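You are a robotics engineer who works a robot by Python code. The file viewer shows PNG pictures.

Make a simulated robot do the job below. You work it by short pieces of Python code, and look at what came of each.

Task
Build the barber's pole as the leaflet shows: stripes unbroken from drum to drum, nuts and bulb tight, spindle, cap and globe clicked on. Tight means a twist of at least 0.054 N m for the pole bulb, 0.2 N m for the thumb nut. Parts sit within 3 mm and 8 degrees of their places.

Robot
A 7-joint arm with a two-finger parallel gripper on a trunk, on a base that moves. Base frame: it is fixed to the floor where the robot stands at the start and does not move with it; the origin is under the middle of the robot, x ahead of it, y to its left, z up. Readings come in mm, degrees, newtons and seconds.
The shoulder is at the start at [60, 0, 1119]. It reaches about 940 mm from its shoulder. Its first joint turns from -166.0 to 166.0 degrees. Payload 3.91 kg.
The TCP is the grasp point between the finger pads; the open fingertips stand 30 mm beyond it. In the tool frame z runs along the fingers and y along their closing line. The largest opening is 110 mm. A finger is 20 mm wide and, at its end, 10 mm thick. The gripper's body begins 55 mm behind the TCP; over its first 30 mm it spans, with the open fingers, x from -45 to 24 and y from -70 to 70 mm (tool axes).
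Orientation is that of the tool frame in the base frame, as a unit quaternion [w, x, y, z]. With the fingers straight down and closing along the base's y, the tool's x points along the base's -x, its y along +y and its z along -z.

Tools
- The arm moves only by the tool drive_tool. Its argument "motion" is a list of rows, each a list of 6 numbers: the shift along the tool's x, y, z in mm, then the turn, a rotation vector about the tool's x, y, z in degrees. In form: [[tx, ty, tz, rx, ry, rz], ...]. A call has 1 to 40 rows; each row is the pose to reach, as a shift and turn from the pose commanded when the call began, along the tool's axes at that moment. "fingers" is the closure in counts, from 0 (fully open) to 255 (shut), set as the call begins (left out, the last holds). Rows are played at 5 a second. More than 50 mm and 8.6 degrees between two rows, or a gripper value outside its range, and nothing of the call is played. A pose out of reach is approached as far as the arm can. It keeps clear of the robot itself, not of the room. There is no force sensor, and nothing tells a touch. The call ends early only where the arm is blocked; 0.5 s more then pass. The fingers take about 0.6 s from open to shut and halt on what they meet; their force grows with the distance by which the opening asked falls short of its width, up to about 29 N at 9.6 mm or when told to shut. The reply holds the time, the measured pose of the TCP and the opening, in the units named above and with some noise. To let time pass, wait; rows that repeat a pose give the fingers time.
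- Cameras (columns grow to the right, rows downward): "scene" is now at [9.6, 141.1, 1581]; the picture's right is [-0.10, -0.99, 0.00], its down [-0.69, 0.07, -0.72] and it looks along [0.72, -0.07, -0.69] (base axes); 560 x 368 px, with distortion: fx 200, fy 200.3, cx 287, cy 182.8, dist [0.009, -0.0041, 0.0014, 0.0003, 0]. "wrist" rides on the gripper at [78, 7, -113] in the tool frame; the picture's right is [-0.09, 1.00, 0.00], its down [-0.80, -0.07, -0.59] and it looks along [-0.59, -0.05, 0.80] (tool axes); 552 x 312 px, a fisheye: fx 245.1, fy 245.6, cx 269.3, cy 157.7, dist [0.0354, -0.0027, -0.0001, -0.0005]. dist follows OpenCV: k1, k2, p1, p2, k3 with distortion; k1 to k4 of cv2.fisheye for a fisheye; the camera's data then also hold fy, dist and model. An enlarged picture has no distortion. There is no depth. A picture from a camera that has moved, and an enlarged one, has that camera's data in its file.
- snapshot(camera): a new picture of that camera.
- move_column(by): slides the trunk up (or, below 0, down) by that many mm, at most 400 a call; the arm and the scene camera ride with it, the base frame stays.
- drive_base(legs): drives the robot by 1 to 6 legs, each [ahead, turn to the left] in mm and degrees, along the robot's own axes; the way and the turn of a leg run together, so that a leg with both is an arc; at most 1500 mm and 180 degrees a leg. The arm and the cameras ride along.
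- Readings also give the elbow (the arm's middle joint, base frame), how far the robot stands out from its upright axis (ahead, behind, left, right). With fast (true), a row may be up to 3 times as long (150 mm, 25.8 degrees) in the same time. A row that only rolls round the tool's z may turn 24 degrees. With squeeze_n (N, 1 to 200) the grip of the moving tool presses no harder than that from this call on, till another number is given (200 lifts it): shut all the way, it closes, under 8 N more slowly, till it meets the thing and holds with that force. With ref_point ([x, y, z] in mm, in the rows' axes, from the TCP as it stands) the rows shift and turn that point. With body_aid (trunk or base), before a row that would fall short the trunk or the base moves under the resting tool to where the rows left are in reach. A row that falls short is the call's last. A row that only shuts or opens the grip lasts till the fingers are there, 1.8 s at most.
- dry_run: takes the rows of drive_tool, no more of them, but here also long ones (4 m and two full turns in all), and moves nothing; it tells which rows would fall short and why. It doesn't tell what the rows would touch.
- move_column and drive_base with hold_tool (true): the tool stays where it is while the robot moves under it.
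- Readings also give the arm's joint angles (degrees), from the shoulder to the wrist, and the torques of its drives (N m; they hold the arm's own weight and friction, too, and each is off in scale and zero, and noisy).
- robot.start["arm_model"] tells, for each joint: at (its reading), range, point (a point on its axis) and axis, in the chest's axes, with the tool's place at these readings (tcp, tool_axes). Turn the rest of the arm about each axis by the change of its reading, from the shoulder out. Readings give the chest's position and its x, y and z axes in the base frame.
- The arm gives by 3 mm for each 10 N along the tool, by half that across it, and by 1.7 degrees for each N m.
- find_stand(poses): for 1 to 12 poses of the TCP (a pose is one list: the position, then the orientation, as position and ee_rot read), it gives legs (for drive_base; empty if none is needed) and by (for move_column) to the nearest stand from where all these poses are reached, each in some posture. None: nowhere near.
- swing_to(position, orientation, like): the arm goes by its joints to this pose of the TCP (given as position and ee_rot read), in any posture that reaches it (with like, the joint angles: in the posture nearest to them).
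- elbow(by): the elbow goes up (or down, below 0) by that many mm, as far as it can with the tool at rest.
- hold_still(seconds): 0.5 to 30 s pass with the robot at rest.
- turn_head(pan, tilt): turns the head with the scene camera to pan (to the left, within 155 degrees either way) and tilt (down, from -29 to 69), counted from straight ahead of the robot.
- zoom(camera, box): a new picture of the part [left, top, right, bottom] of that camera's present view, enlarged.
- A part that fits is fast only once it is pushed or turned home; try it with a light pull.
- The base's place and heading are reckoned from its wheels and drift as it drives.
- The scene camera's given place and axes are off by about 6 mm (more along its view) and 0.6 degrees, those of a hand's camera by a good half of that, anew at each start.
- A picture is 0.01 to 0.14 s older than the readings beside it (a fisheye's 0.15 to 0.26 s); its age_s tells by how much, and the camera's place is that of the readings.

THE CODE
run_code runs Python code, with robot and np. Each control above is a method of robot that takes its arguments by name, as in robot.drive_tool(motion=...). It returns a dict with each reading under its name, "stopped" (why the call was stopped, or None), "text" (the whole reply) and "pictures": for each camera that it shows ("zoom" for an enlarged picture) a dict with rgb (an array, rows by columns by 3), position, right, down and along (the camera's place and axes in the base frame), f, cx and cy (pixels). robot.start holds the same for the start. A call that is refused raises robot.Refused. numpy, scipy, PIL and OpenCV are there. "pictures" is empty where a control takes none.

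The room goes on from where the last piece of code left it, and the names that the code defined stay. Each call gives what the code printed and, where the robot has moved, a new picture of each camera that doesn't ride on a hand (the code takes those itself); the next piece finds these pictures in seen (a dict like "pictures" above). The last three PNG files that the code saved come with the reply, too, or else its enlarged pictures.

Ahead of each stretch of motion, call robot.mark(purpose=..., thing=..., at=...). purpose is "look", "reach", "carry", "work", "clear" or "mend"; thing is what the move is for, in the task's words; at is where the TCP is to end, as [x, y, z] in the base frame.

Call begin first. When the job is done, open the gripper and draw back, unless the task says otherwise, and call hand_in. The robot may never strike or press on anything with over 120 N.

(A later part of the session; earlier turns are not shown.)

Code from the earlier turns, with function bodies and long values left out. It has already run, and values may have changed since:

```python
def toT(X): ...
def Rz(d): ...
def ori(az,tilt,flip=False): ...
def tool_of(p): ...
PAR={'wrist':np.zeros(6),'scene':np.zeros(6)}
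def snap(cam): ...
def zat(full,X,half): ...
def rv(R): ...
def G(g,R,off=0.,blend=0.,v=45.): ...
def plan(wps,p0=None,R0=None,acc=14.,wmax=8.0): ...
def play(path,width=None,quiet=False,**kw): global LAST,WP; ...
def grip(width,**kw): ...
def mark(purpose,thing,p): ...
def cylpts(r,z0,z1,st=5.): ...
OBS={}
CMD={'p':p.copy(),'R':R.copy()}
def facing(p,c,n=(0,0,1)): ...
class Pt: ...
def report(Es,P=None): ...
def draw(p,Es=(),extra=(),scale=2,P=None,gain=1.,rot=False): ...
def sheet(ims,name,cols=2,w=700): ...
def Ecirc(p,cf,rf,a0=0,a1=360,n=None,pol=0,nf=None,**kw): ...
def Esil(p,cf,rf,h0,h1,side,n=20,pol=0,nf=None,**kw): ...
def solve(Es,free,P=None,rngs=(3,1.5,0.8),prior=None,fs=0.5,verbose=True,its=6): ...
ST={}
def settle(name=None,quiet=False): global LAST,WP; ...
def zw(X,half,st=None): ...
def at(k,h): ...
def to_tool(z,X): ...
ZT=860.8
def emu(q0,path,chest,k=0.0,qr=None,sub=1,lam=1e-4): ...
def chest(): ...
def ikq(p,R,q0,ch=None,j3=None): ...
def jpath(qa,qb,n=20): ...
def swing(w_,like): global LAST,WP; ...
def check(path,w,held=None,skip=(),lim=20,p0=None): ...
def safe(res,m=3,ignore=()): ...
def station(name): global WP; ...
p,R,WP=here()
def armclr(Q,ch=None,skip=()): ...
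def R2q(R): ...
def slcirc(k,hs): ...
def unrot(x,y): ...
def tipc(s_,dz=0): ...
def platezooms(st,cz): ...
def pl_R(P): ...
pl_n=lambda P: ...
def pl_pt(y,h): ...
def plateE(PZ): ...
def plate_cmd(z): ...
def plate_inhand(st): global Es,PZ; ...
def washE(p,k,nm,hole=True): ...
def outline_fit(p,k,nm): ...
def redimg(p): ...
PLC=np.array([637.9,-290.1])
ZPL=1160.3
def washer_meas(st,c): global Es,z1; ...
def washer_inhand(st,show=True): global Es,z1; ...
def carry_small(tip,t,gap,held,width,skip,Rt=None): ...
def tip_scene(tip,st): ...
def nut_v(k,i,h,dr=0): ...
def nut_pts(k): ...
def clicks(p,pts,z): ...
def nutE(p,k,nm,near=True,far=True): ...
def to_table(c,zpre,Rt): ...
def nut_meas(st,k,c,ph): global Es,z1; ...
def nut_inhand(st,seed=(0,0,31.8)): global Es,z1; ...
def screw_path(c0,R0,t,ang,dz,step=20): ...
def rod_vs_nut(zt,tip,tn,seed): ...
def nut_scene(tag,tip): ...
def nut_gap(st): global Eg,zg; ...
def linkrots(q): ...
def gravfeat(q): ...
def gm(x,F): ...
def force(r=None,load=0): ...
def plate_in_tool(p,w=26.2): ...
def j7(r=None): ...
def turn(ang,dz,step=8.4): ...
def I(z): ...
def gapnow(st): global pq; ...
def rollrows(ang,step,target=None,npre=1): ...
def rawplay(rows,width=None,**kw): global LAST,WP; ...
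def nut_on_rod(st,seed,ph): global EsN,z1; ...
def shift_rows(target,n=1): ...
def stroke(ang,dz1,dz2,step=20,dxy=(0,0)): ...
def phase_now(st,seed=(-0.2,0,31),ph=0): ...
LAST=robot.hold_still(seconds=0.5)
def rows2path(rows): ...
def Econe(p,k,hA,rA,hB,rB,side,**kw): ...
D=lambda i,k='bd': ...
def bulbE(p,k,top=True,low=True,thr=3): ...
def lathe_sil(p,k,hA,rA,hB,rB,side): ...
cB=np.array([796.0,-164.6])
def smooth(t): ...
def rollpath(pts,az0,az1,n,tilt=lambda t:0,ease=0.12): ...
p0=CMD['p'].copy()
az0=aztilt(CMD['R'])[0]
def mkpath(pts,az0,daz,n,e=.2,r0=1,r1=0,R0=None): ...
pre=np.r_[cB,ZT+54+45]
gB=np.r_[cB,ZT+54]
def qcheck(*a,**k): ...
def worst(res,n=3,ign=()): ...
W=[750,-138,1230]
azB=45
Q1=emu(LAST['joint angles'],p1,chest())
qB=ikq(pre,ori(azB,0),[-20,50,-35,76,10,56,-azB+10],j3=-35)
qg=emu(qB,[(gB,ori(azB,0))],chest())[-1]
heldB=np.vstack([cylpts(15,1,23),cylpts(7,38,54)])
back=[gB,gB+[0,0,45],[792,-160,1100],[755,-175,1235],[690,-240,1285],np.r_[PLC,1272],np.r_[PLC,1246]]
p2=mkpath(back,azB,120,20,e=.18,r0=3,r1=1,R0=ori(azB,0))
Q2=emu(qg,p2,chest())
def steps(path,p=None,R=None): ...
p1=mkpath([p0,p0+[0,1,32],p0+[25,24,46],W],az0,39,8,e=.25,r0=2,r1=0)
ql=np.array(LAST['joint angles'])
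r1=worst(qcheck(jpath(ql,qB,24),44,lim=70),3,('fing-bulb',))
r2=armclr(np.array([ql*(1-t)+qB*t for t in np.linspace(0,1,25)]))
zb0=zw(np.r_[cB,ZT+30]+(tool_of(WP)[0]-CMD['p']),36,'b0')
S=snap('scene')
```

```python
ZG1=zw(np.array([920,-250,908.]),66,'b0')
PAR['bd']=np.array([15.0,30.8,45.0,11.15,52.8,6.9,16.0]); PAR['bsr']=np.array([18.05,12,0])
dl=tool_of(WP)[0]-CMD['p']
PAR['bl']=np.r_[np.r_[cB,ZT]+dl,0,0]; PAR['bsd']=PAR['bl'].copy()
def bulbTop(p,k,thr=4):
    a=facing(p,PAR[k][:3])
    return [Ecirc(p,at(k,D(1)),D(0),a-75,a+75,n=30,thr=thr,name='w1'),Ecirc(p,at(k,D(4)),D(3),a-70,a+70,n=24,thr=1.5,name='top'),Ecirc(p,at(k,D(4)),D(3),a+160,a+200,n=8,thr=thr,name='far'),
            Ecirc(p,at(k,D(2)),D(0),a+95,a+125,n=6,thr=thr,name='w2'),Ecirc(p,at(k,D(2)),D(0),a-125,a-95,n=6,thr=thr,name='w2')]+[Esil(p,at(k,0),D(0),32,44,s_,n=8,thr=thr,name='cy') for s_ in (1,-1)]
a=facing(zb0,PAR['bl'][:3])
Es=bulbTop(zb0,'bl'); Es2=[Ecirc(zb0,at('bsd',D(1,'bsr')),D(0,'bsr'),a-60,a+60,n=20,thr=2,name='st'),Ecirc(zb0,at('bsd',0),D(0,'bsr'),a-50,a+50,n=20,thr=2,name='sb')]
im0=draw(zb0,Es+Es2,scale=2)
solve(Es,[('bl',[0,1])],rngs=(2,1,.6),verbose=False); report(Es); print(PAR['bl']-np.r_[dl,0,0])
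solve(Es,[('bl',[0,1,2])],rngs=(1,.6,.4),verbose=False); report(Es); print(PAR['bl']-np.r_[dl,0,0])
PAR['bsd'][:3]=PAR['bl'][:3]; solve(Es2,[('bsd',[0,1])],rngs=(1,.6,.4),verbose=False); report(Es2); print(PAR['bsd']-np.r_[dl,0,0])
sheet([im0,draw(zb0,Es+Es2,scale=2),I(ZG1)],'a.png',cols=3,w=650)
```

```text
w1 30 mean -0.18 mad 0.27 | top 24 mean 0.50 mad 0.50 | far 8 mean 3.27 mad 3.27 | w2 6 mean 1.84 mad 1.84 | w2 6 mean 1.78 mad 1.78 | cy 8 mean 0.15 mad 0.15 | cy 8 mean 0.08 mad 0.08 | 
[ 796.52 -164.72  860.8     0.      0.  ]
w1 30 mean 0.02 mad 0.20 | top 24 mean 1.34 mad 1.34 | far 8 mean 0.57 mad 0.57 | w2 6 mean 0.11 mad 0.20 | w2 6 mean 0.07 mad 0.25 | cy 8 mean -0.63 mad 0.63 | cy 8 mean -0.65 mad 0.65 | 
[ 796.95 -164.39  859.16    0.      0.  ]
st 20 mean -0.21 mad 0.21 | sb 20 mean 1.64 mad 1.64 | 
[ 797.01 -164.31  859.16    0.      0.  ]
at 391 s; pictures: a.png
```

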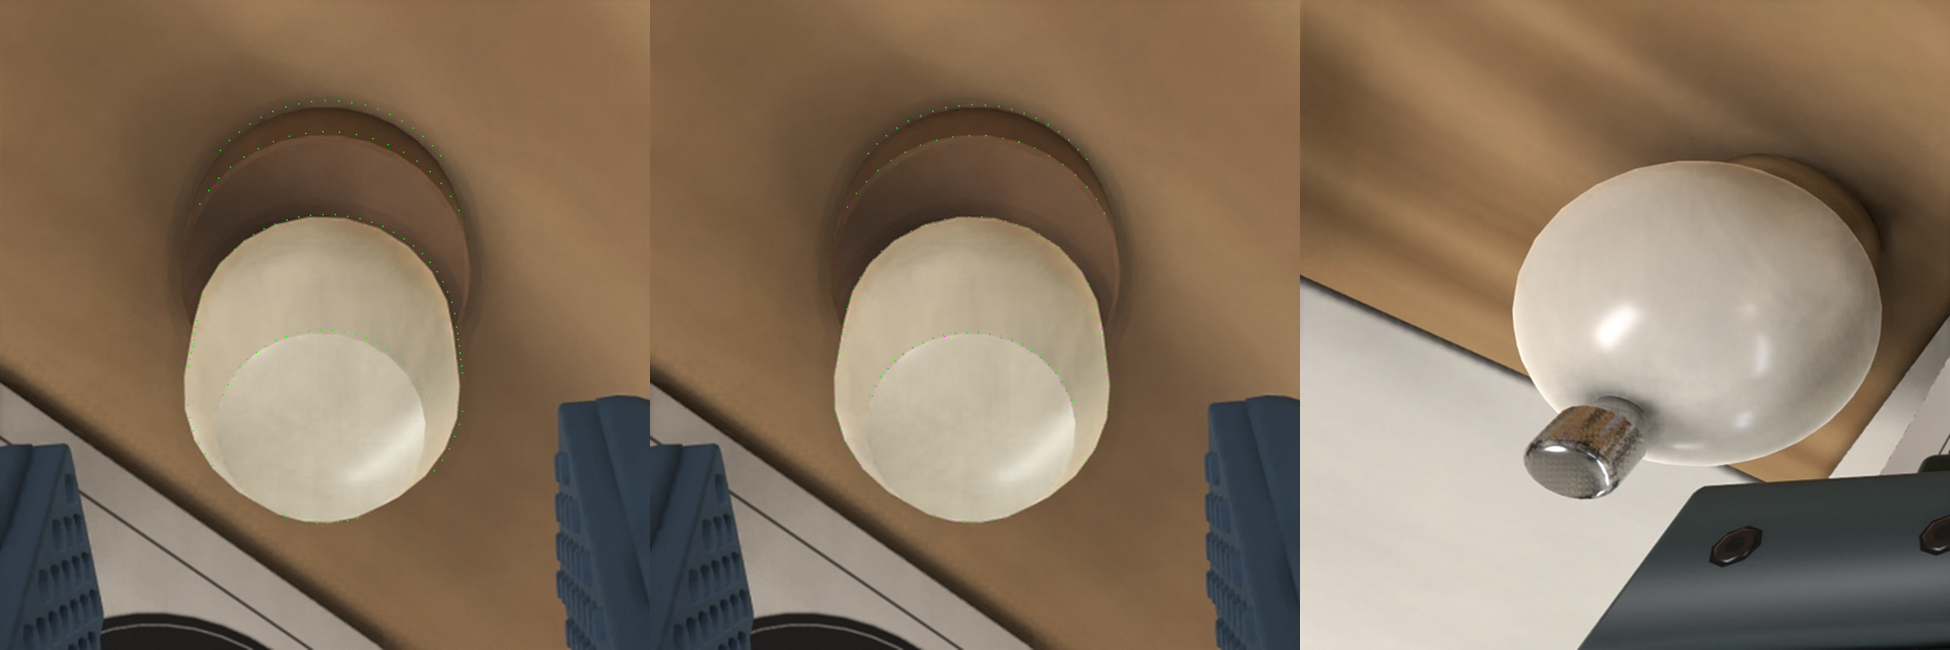

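```python
gB=np.array([796.75,-164.55,913.5]); OBS['bulb']=('cyl',*gB[:2],15.2,ZT,ZT+55)
path=plan([G(gB,CMD['R'],0,v=22)]); res=check(path,44,lim=30); Q=emu(LAST['joint angles'],path,chest()); print(armclr(Q)); safe(res,3)
play(path); grip(0,squeeze_n=10)
print(force())
station('b1')
pq=snap('wrist'); tp,tR=tool_of(pq); ST['b1']['full']=pq; zb1=zat(pq,tp+tR@np.array([0,0,22]),32); zb1['st']='b1'
PAR['bl']=np.r_[tp+tR@np.array([0,0,53.5]),0,0]
Es=bulbTop(zb1,'bl')
solve(Es,[('bl',[0,1])],rngs=(1.5,1,.6),verbose=False); report(Es); print(to_tool(zb1,PAR['bl'][:3]))
solve(Es,[('bl',[0,1,2])],rngs=(1,.6,.4),verbose=False); report(Es); print(to_tool(zb1,PAR['bl'][:3]))
sheet([draw(zb1,Es,scale=2)],'a.png',cols=1,w=900)
```

```text
rows 4 clear: fing-bulb 6.6@1, fing-bstand 11.2@3, fing-leaflet 14.4@3, fing-table 22.7@3
[((49, 3), 'plate'), ((56, 3), 'nL'), ((57, 2), 'nLd')]
t 392.2 rows 4 tcp [ 796.66 -165.23  914.02] azt [44.73  0.12 -0.12] err [-0.09 -0.68  0.52] [-0.09 -0.09 -0.27] grip 44.1 
   q [-33.7, 61.1, -29.6, 75.3, 33.2, 52.0, -72.9] tau [-0.63, -24.01, -3.21, -7.17, 0.01, 0.02, 0.11] trunk 11.0
t 393.9 rows 1 tcp [ 795.97 -165.01  913.53] azt [44.87  0.08 -0.06] err [-0.78 -0.46  0.03] [-0.08 -0.   -0.13] grip 28.9 
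   q [-33.6, 61.1, -29.6, 75.1, 33.1, 52.1, -72.8] tau [-0.9, -24.1, -3.26, -7.11, -0.03, 0.03, 0.05] trunk 11.0
(array([-1.09, -0.44, -0.23]), array([ 0.07, -0.3 ,  0.02]))
w1 30 mean -0.14 mad 0.27 | top 24 mean 1.85 mad 1.85 | far 8 mean -0.01 mad 0.15 | w2 6 mean 0.15 mad 0.25 | w2 6 mean -0.16 mad 0.28 | cy 8 mean -0.64 mad 2.15 | cy 8 mean -0.47 mad 0.78 | 
[ 0.17 -0.06 53.5 ]
w1 30 mean -0.09 mad 0.21 | top 24 mean 1.69 mad 1.69 | far 8 mean 0.14 mad 0.14 | w2 6 mean 0.29 mad 0.29 | w2 6 mean -0.10 mad 0.20 | cy 8 mean -0.80 mad 1.77 | cy 8 mean -0.04 mad 0.61 | 
[ 0.22 -0.06 53.41]
at 394 s; pictures: scene, a.png
```

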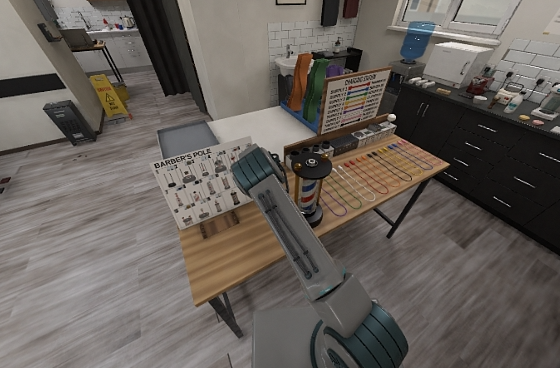

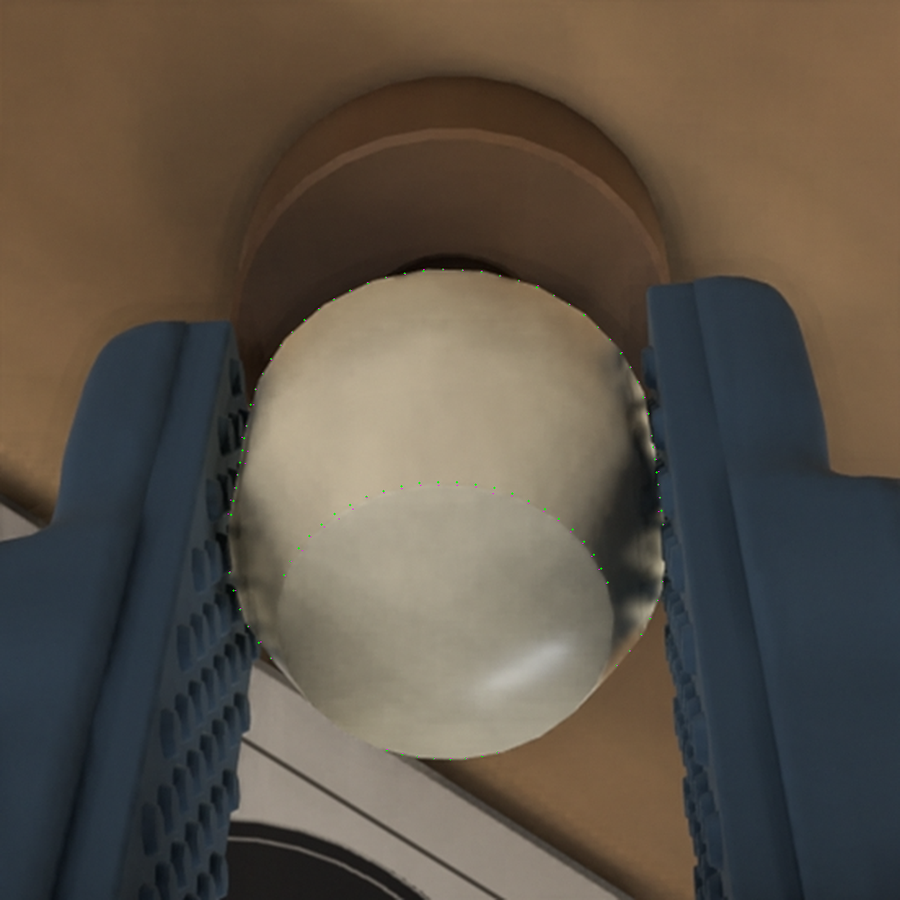

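```python
tb=np.array([0.2,-0.06,53.45]); g0=CMD['p'].copy()
heldB=np.vstack([cylpts(15,1,23),cylpts(7,38,54)])
for daz in (70,80,90):
    Re=Rz(daz)@CMD['R']; e=np.r_[PLC,ZPL+14.1+17]-Re@tb
    back=[g0,g0+[0,0,45],[792,-160,1100],[757,-175,1228],[692,-238,1278],e+[0,0,22],e]
    p2=mkpath(back,azB,daz,18,e=.2,r0=4,r1=1)
    Q2=emu(LAST['joint angles'],p2,chest()); print(daz,steps(p2),Q2[-1].round(0),armclr(Q2),worst(qcheck(p2,30,heldB,skip=('bulb','bstand'),lim=60),5))
    pe,Re=p2[-1]; st=[(pe-[0,0,25],Rz(-a)@Re) for a in np.linspace(0,350,20)]
    Q3=emu(Q2[-1],st,chest()); print('   stroke end',Q3[-1].round(0),armclr(Q3))
print(np.array([p for p,R in p2]).round(0))
```

```text
70 [43.24  5.92] [ -21.   20.  -29.   87.   10.   76. -148.] [((49, 0), 'plate'), ((56, 0), 'nL'), ((57, 0), 'nLd')] [(3.7, 'held-table'), (16.5, 'held-socket'), (21.3, 'fing-leaflet'), (24.5, 'held-ring'), (27.7, 'fing-table')]
   stroke end [-49.  58. -99.  90.  58.  98. 166.] [((163, 19), 'nLd'), ((173, 19), 'nL'), ((178, 19), 'rodL')]
80 [43.24  6.76] [ -20.   20.  -27.   87.    9.   76. -157.] [((49, 0), 'plate'), ((56, 0), 'nL'), ((57, 0), 'nLd')] [(3.7, 'held-table'), (16.5, 'held-socket'), (21.3, 'fing-leaflet'), (24.6, 'held-ring'), (27.7, 'fing-table')]
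   stroke end [-50.  57. -97.  90.  57.  96. 157.] [((166, 19), 'nLd'), ((175, 19), 'nL'), ((181, 19), 'rodL')]
90 [43.24  7.61] [ -18.   20.  -25.   87.    8.   76. -166.] [((49, 0), 'plate'), ((56, 0), 'nL'), ((57, 0), 'nLd')] [(3.7, 'held-table'), (16.5, 'held-socket'), (21.3, 'fing-leaflet'), (24.5, 'held-ring'), (27.7, 'fing-table')]
   stroke end [-50.  55. -95.  90.  55.  95. 148.] [((169, 19), 'nLd'), ((178, 19), 'nL'), ((183, 19), 'nRd')]
[[ 797. -165.  919.]
 [ 797. -165.  934.]
 [ 797. -165.  959.]
 [ 796. -164.  994.]
 [ 795. -162. 1030.]
 [ 794. -161. 1066.]
 [ 792. -160. 1102.]
 [ 787. -161. 1139.]
 [ 778. -165. 1177.]
 [ 766. -171. 1211.]
 [ 751. -179. 1236.]
 [ 730. -199. 1260.]
 [ 705. -225. 1276.]
 [ 678. -252. 1277.]
 [ 646. -282. 1273.]
 [ 638. -290. 1266.]
 [ 638. -290. 1251.]
 [ 638. -290. 1245.]]
at 394 s; pictures: none, as the robot has not moved
```

```python
daz=84; Re=Rz(daz)@CMD['R']; e=np.r_[PLC,ZPL+14.1+17]-Re@tb
back=[g0,g0+[0,0,45],[792,-160,1100],[757,-175,1228],[692,-238,1278],e+[0,0,22],e]
p2=mkpath(back,azB,daz,18,e=.2,r0=4,r1=1); print(steps(p2))
mark('carry','pole bulb',e-[0,0,25])
play(p2); settle('b2'); OBS.pop('bulb')
tp,tR=tool_of(WP); zb2=zat(WP,tp+tR@np.array([0,0,45]),36); zb2['st']='b2'
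S=snap('scene'); zs=zat(S,np.r_[PLC,ZPL+35],42)
sheet([I(zb2),I(zs),I(WP)],'a.png',cols=2,w=850)
```

```text
[43.24  7.1 ]
t 398.0 rows 18 tcp [ 638.28 -290.34 1245.47] azt [129.05   0.31   0.07] err [ 0.55 -0.36  0.62] [-0.28 -0.14  0.05] grip 28.9 
   q [-19.0, 19.8, -25.1, 86.4, 8.3, 75.5, -160.4] tau [-0.56, -15.27, -0.28, -8.82, 0.07, -0.15, 0.09] trunk 11.0
settled tcp [ 638.56 -290.2  1245.19] azt [129.01   0.3    0.08] err [ 0.83 -0.21  0.34] [-0.28 -0.12  0.01] read-cam [-0.46  0.44 -0.39] grip 28.9
at 399 s; pictures: scene, a.png
```

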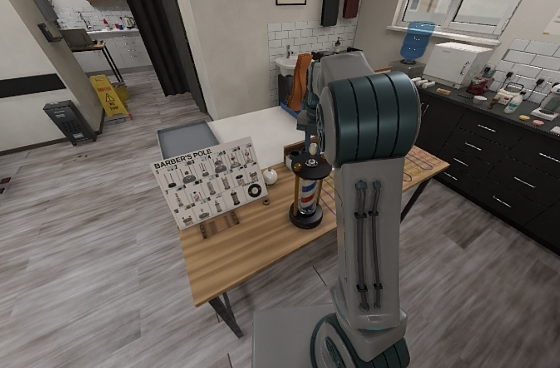

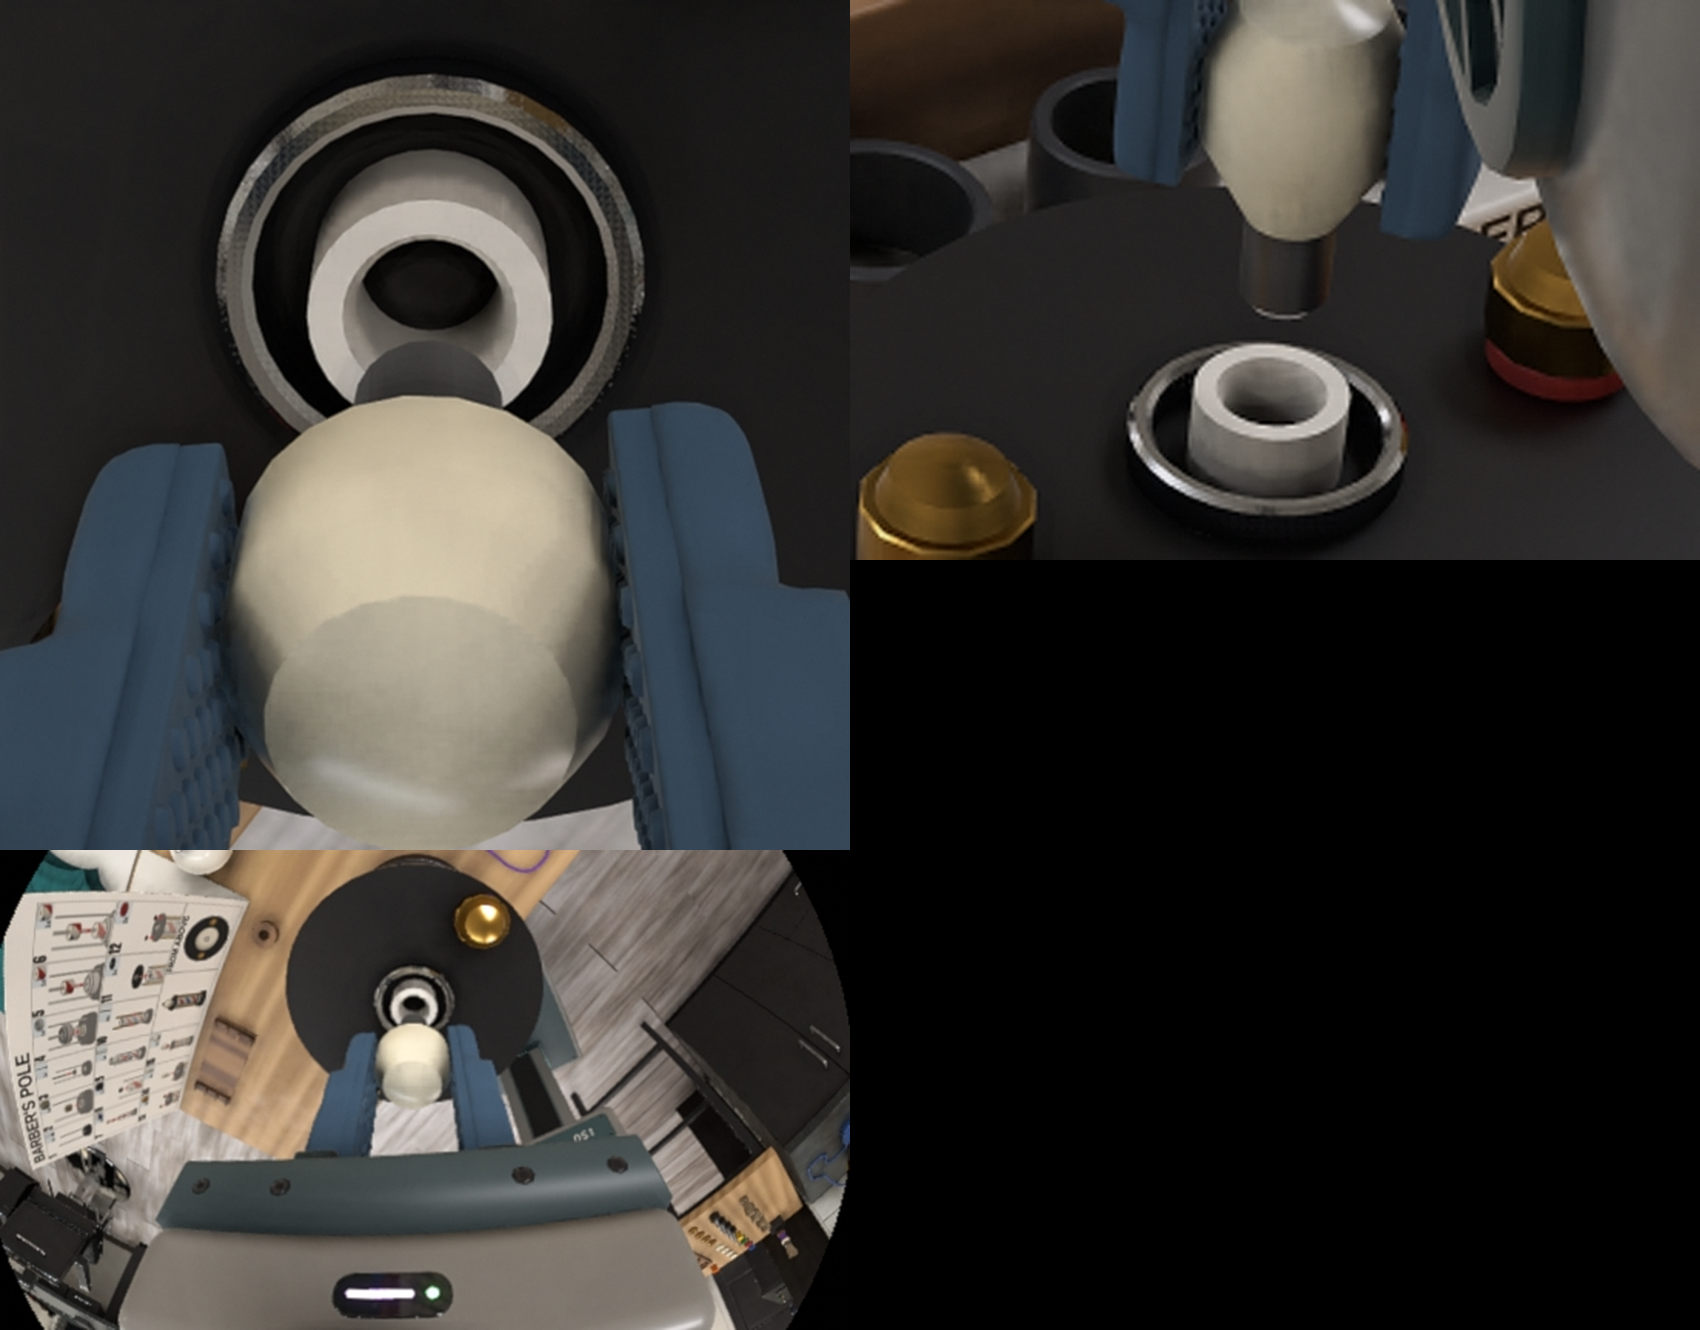

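```python
WP['st']='b2'
Ep,tpl=plate_in_tool(WP,28.9); print('plate in tool',tpl,CMD['p']+CMD['R']@tpl)
a=facing(zb2,PAR['pq']); PAR['sk']=PAR['pq'].copy()
Ek=[Ecirc(zb2,lambda P:P['sk']+[0,0,14.08],lambda P:12.03,a-110,a+110,n=40,thr=3,name='so'),Ecirc(zb2,lambda P:P['sk']+[0,0,14.08],lambda P:8.45,a-110,a+110,n=40,thr=3,name='si')]
solve(Ek,[('sk',[0,1])],rngs=(1,.6,.4),verbose=False); report(Ek); tsk=to_tool(zb2,PAR['sk']+[0,0,14.08]); print('socket top in tool',tsk)
PAR['bl']=np.r_[tp+tR@tb,np.degrees(-tR[0,2]),np.degrees(-tR[1,2])]; PAR['bb']=np.array([0.5,6.9])
Eb=bulbTop(zb2,'bl')[:5]; solve(Eb,[('bl',[0,1])],rngs=(1,.6,.4),verbose=False); report(Eb); print('bulb ref in tool',to_tool(zb2,PAR['bl'][:3]))
Eb2=[Ecirc(zb2,at('bl',D(0,'bb')),D(1,'bb'),a-75,a+75,n=30,thr=2,name='base')]
solve(Eb2,['bb'],rngs=(1.5,.8,.4),verbose=False); report(Eb2); print(PAR['bb'])
# scene
zs['st']='b2s'; zs['piv']=PAR['sk'].copy(); PAR['b2s']=np.zeros(6); a2=facing(zs,PAR['sk']); PAR['sk2']=PAR['sk'].copy()
Ek2=[Ecirc(zs,lambda P:P['sk2']+[0,0,14.08],lambda P:12.03,0,360,n=40,thr=3,name='so'),Ecirc(zs,lambda P:P['sk2']+[0,0,14.08],lambda P:8.45,0,360,n=40,thr=3,name='si')]
solve(Ek2,[('sk2',[0,1])],rngs=(3,1.5,.6),verbose=False); report(Ek2); off=PAR['sk2']-PAR['sk']; print('scene offset',off)
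PAR['bl2']=PAR['bl']+np.r_[off,0,0]
Eb3=[Esil(zs,at('bl2',0),lambda P:7.0,3,14,s_,n=8,thr=1,name='bs') for s_ in (1,-1)]+bulbE(zs,'bl2')[:1]+[Ecirc(zs,at('bl2',16),lambda P:7.0,a2-60,a2+60,n=14,thr=3,name='neck'),Ecirc(zs,at('bl2',PAR['bb'][0]),lambda P:7.0,a2-60,a2+60,n=14,thr=3,name='bot')]
sheet([draw(zb2,Ek+Eb+Eb2,scale=2),draw(zs,Ek2+Eb3,scale=2,gain=1.5)],'a.png',cols=2,w=900)
```

```text
rim 110 mean -0.02 mad 0.16 | sock 18 mean -0.25 mad 0.25 | sock2 30 mean 0.38 mad 0.48 | 
plate in tool [ 0.62 -0.47 84.16] [ 638.48 -290.17 1160.69]
so 40 mean -0.09 mad 0.09 | si 35 mean -0.86 mad 0.99 | 
socket top in tool [ 0.44 -0.02 70.07]
w1 30 mean -0.11 mad 0.21 | top 24 mean 1.35 mad 1.49 | far 1 mean 0.35 mad 0.35 | w2 4 mean 0.15 mad 0.98 | w2 6 mean 0.22 mad 0.27 | 
bulb ref in tool [ 0.22 -0.1  53.45]
base 20 mean -0.10 mad 1.17 | 
[-1.92  5.74]
so 40 mean 0.10 mad 0.20 | si 40 mean -0.26 mad 0.26 | 
scene offset [-1.56 -0.23  0.  ]
at 399 s; pictures: a.png
```

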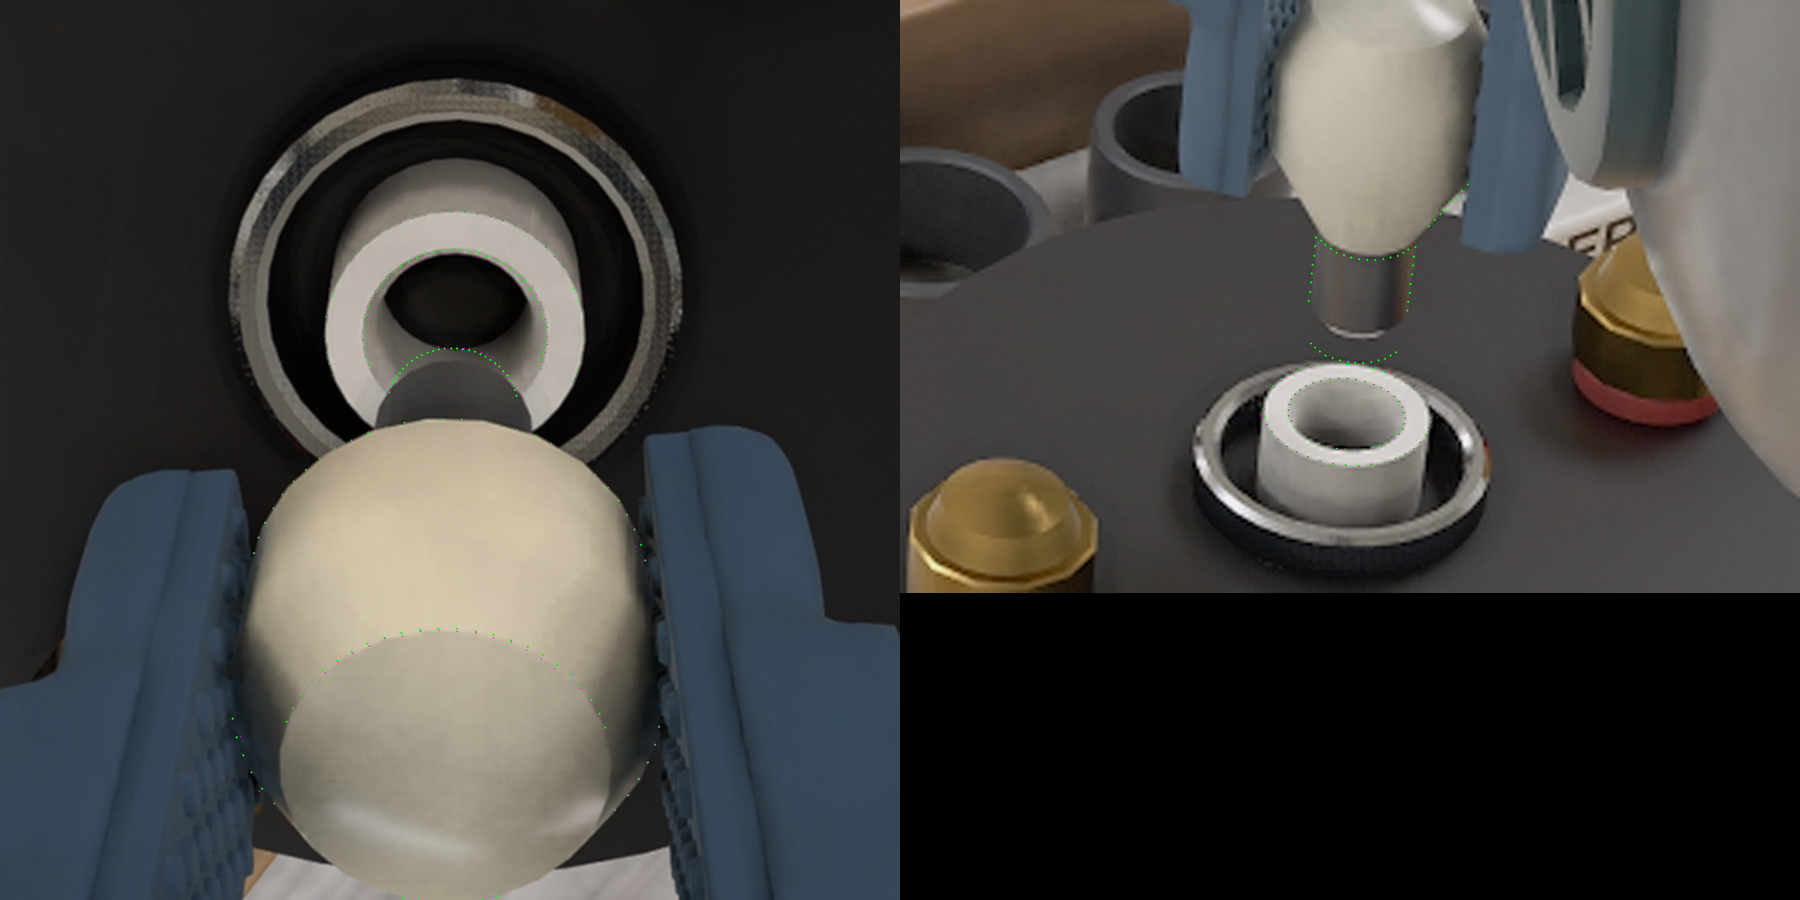

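```python
f0=force()[0]; print('free',f0); tau0=np.array(LAST['joint torques'])
dxy=(CMD['R']@np.array([0.3,-0.1,0]))[:2]
zS=CMD['p'][2]-(70.07-52.7)   # TCP height with the bulb's end level with the socket's top
print('zS',zS)
tgt=np.r_[CMD['p'][:2]+dxy,zS-6.0]
path=plan([G(tgt,CMD['R'],0,v=10)]); print(np.array([p for p,R in path]))
play(path); print(force()[0])
def bulb_state(st,show=True):
    global zbx,zsx,Ebx
    pq=snap('wrist'); tp,tR=tool_of(pq); ST[st]=dict(p=tp,R=tR,cmd=CMD['p'].copy(),w=LAST['grip_width'],full=pq); PAR[st]=np.zeros(6); pq['st']=st
    Ep,tpl=plate_in_tool(pq,LAST['grip_width'])
    zbx=zat(pq,tp+tR@np.array([0,0,30]),36); zbx['st']=st
    PAR['bl']=np.r_[tp+tR@tbs,np.degrees(-tR[0,2]),np.degrees(-tR[1,2])]
    Ebx=bulbTop(zbx,'bl')[:5]; solve(Ebx,[('bl',[0,1])],rngs=(1.2,.8,.5),verbose=False); solve(Ebx,[('bl',[0,1,2])],rngs=(.8,.5,.4),verbose=False); t=to_tool(zbx,PAR['bl'][:3])
    print('plate in tool',tpl,'bulb',t,'bulb ref above plate',round(tpl[2]-t[2],2))
    zsx=zat(snap('scene'),np.r_[PLC,ZPL+22],36)
    if show: sheet([draw(zbx,Ebx,scale=2),I(zsx)],'a.png',cols=2,w=800)
    return tpl,t
tbs=tb.copy(); bulb_state('b3')
```

```text
free [ 0.11  0.32 -0.73]
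zS 1227.48
[[ 637.81 -290.04 1237.34]
 [ 637.91 -290.1  1228.53]
 [ 637.99 -290.15 1221.48]]
t 399.4 rows 3 tcp [ 638.17 -289.55 1221.78] azt [129.05   0.31   0.09] err [0.18 0.61 0.3 ] [-0.29 -0.12  0.05] grip 29.0 
   q [-18.6, 20.5, -24.5, 89.2, 8.6, 72.0, -160.7] tau [0.12, -14.33, -0.48, -8.2, 0.03, -0.17, -0.04] trunk 11.0
[-1.54  1.68  2.27]
rim 109 mean -0.02 mad 0.09 | sock 11 mean -0.86 mad 0.86 | sock2 16 mean -0.12 mad 0.16 | 
plate in tool [-0.24 -0.44 65.77] bulb [ 0.08 -0.15 53.81] bulb ref above plate 11.97
at 399 s; pictures: scene, a.png
```

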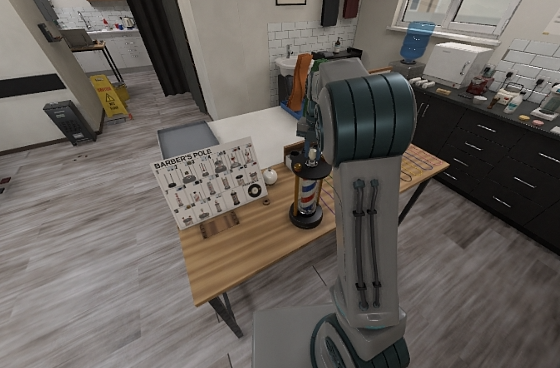

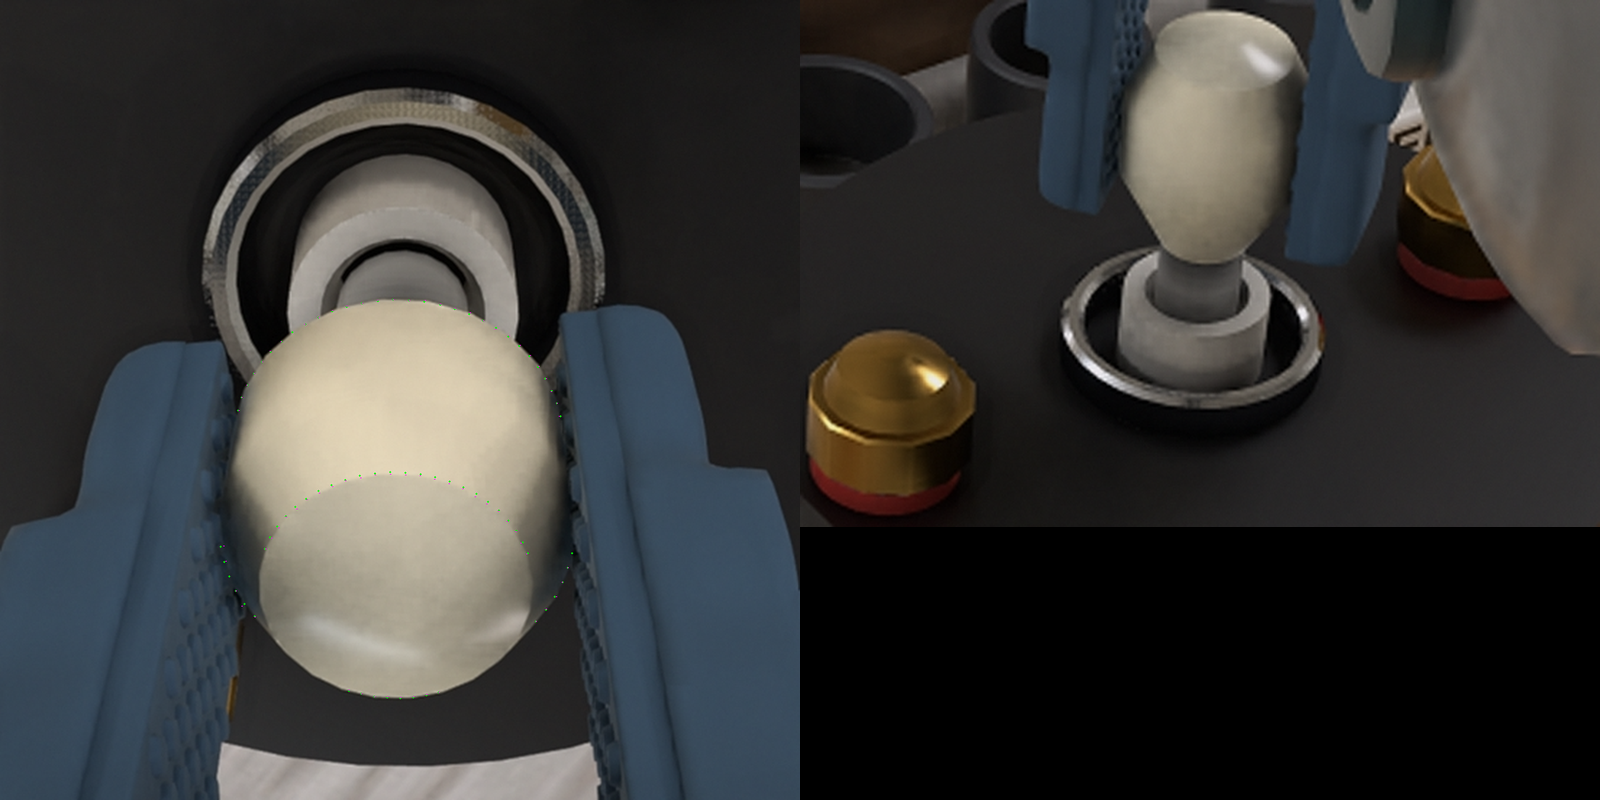

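```python
bulb_state('b4'); print(CMD['p'])
```

```text
rim 109 mean -0.01 mad 0.09 | sock 11 mean -0.85 mad 0.85 | sock2 16 mean -0.12 mad 0.15 | 
plate in tool [-0.24 -0.44 65.77] bulb [ 0.09 -0.14 53.79] bulb ref above plate 11.98
[ 637.99 -290.15 1221.48]
at 399 s; pictures: a.png
```

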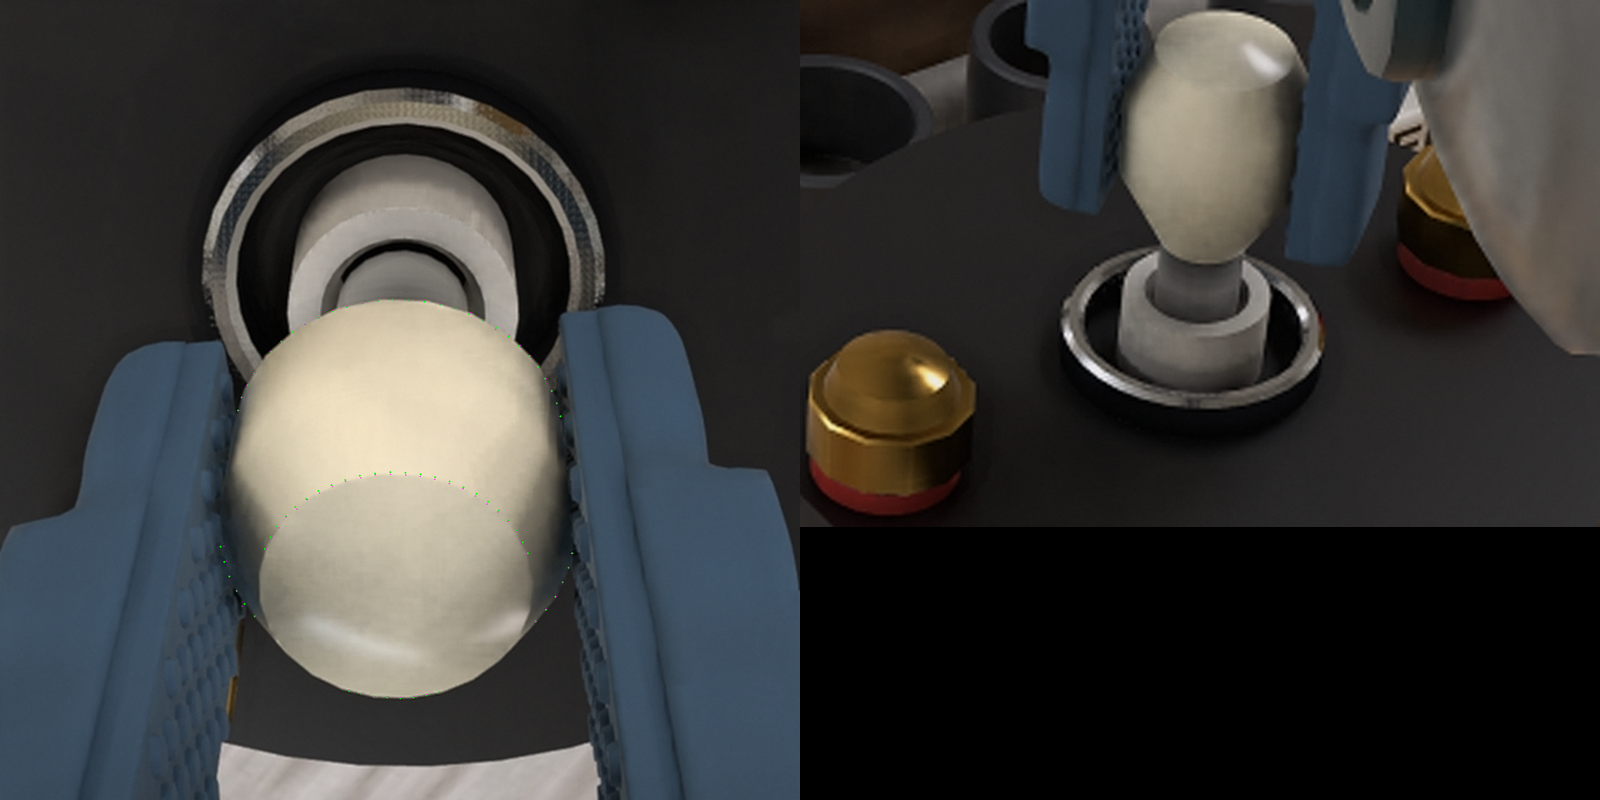

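```python
rawplay([[0,0,2.0,0,0,0],[0,0,3.0,0,0,0]]); print(toT(LAST['position'])-CMD['p']); bulb_state('b5')
```

```text
t 400.1  tcp [ 638.2  -289.55 1221.75] azt [129.04   0.4    0.04] err [0.2  0.6  3.27] [-0.34 -0.22  0.04] grip 28.9 
  q [-18.6, 20.5, -24.5, 89.2, 8.6, 71.9, -160.6] force [ 1.15 -1.63  9.28] J7 0.042
[ 0.43 -0.08  3.42]
rim 102 mean -0.00 mad 0.08 | sock 13 mean -0.60 mad 0.60 | sock2 13 mean -0.09 mad 0.16 | 
plate in tool [ 0.44 -0.5  61.56] bulb [ 0.01 -0.15 53.77] bulb ref above plate 7.79
at 400 s; pictures: scene, a.png
```

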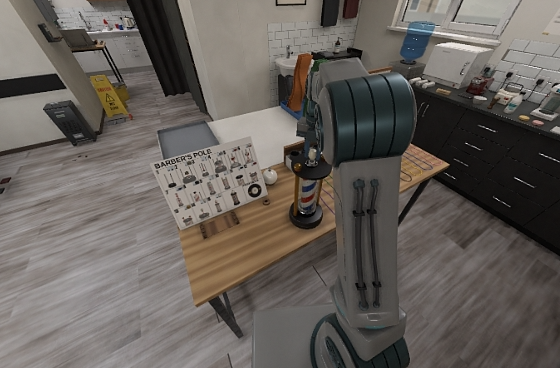

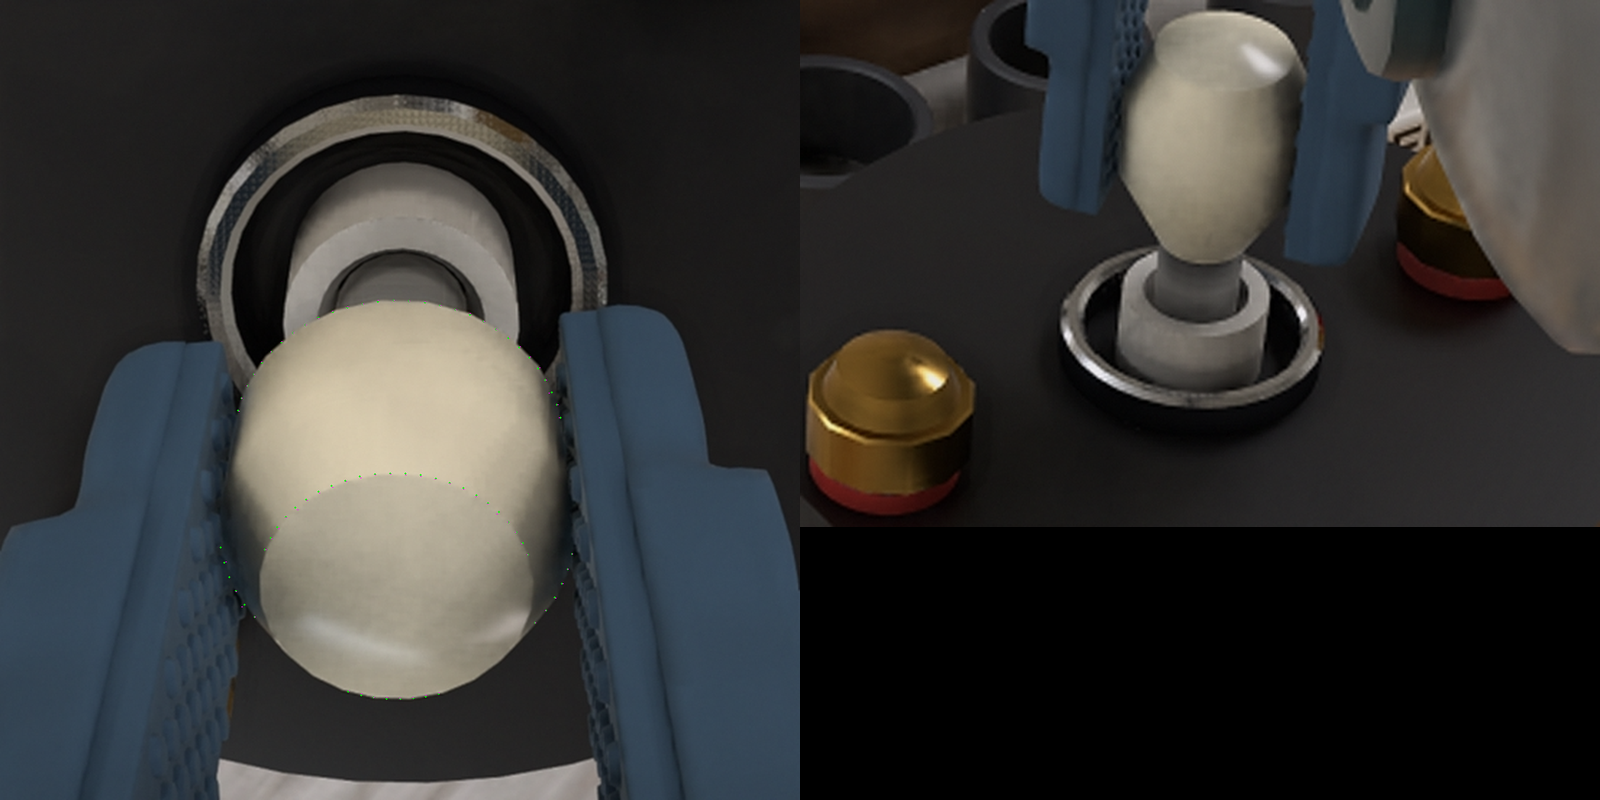

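```python
tot=185
rows=[[0.,0.,0.,0.,0.,a] for a in (6.,14.,23.,34.,48.,64.,82.,100.,118.,136.,154.,171.,181.,185.)]
Q=emu(LAST['joint angles'],rows2path(rows),chest()); print(len(rows),Q[-1],armclr(Q))
mark('work','pole bulb',np.r_[CMD['p'][:2],1214.0])
rawplay(rows); print(toT(LAST['position'])-CMD['p']); bulb_state('b6')
```

```text
14 [-42.72  30.66 -62.39  89.76  27.69  76.54   8.76] [((181, 0), 'nRd'), ((182, 13), 'nLd'), ((189, 0), 'socket')]
t 403.2  tcp [ 638.05 -289.37 1220.68] azt [-56.02   0.49   0.01] err [0.06 0.79 2.2 ] [-0.4  -0.28 -0.02] grip 28.9 
  q [-44.1, 31.8, -64.8, 89.4, 29.2, 77.2, 7.7] force [ 2.95 -1.83  3.42] J7 0.002
[ 1.2  -1.31  1.92]
rim 92 mean -0.01 mad 0.11 | sock 16 mean -0.52 mad 0.52 | sock2 15 mean -0.29 mad 0.29 | 
plate in tool [ 0.86 -0.49 59.69] bulb [ 0.37 -0.11 52.59] bulb ref above plate 7.1
at 403 s; pictures: scene, a.png
```

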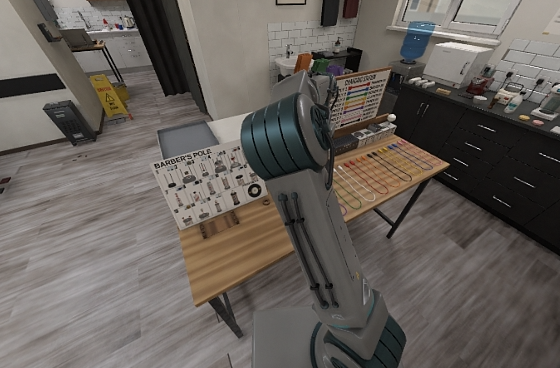

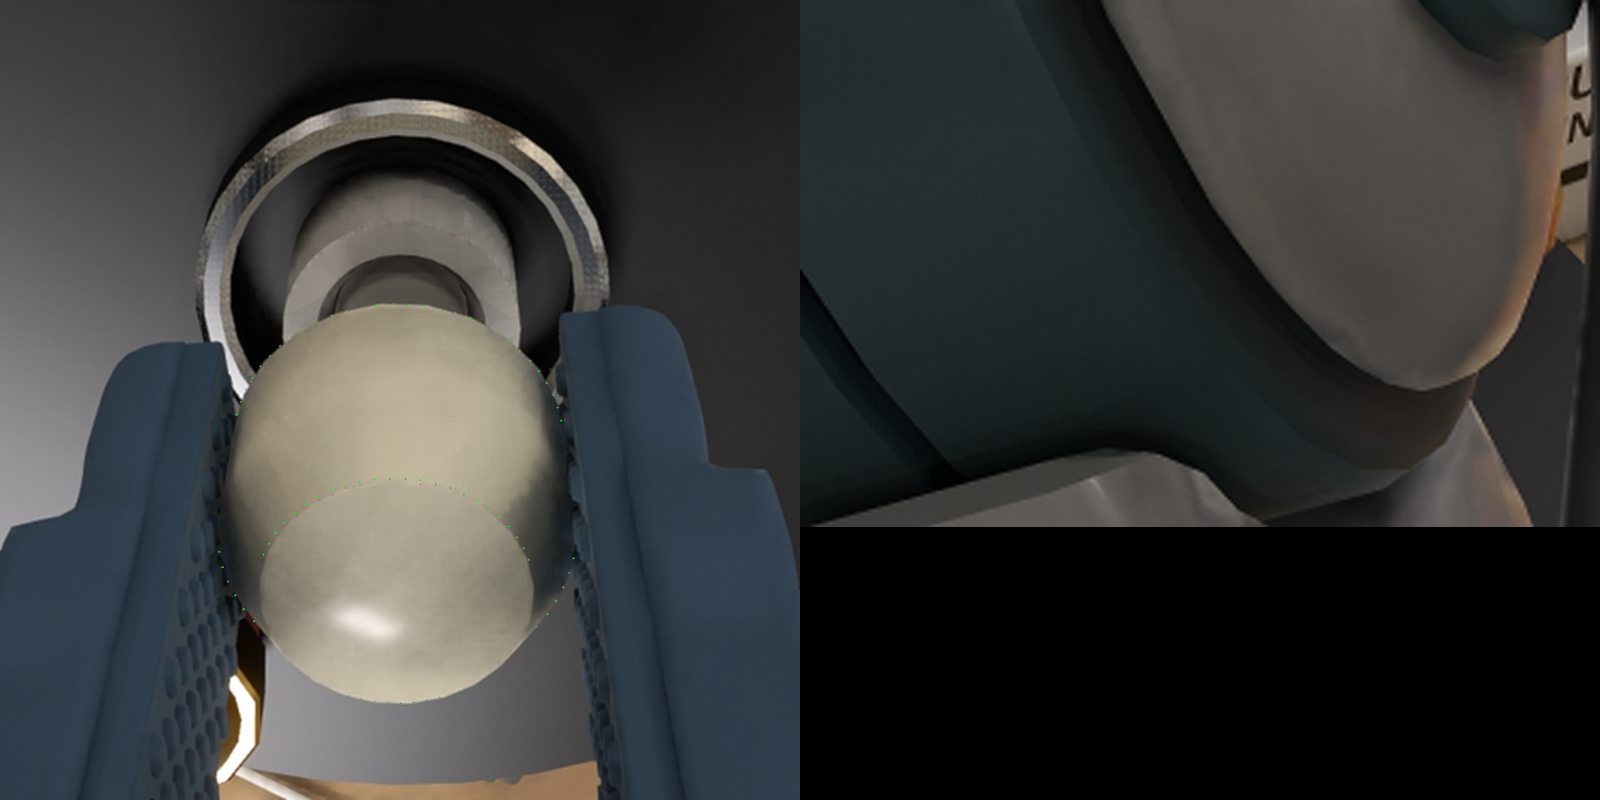

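```python
rows=stroke(172,0.8,0.2,18)
Q=emu(LAST['joint angles'],rows2path(rows),chest()); print(len(rows),Q[-1],armclr(Q))
tbs=np.array([0.3,-0.1,52.8])
rawplay(rows); print(toT(LAST['position'])-CMD['p']); bulb_state('b7')
```

```text
11 [-49.38  57.97 -98.06  89.89  57.73  96.89 158.89] [((162, 10), 'nLd'), ((172, 10), 'nL'), ((177, 10), 'rodL')]
t 405.9  tcp [ 637.14 -289.8  1219.03] azt [131.72   0.14  -0.05] err [-0.85  0.35  1.55] [-0.07 -0.12 -0.28] grip 28.9 
  q [-49.4, 58.0, -98.1, 89.4, 57.9, 97.2, 159.3] force [ 2.47 -0.86  3.3 ] J7 0.003
[-0.3   0.25  2.02]
rim 99 mean -0.00 mad 0.11 | sock 17 mean -0.69 mad 0.69 | sock2 12 mean -0.06 mad 0.08 | 
plate in tool [ 0.4  -0.28 58.2 ] bulb [-0.03 -0.13 53.11] bulb ref above plate 5.09
at 406 s; pictures: scene, a.png
```

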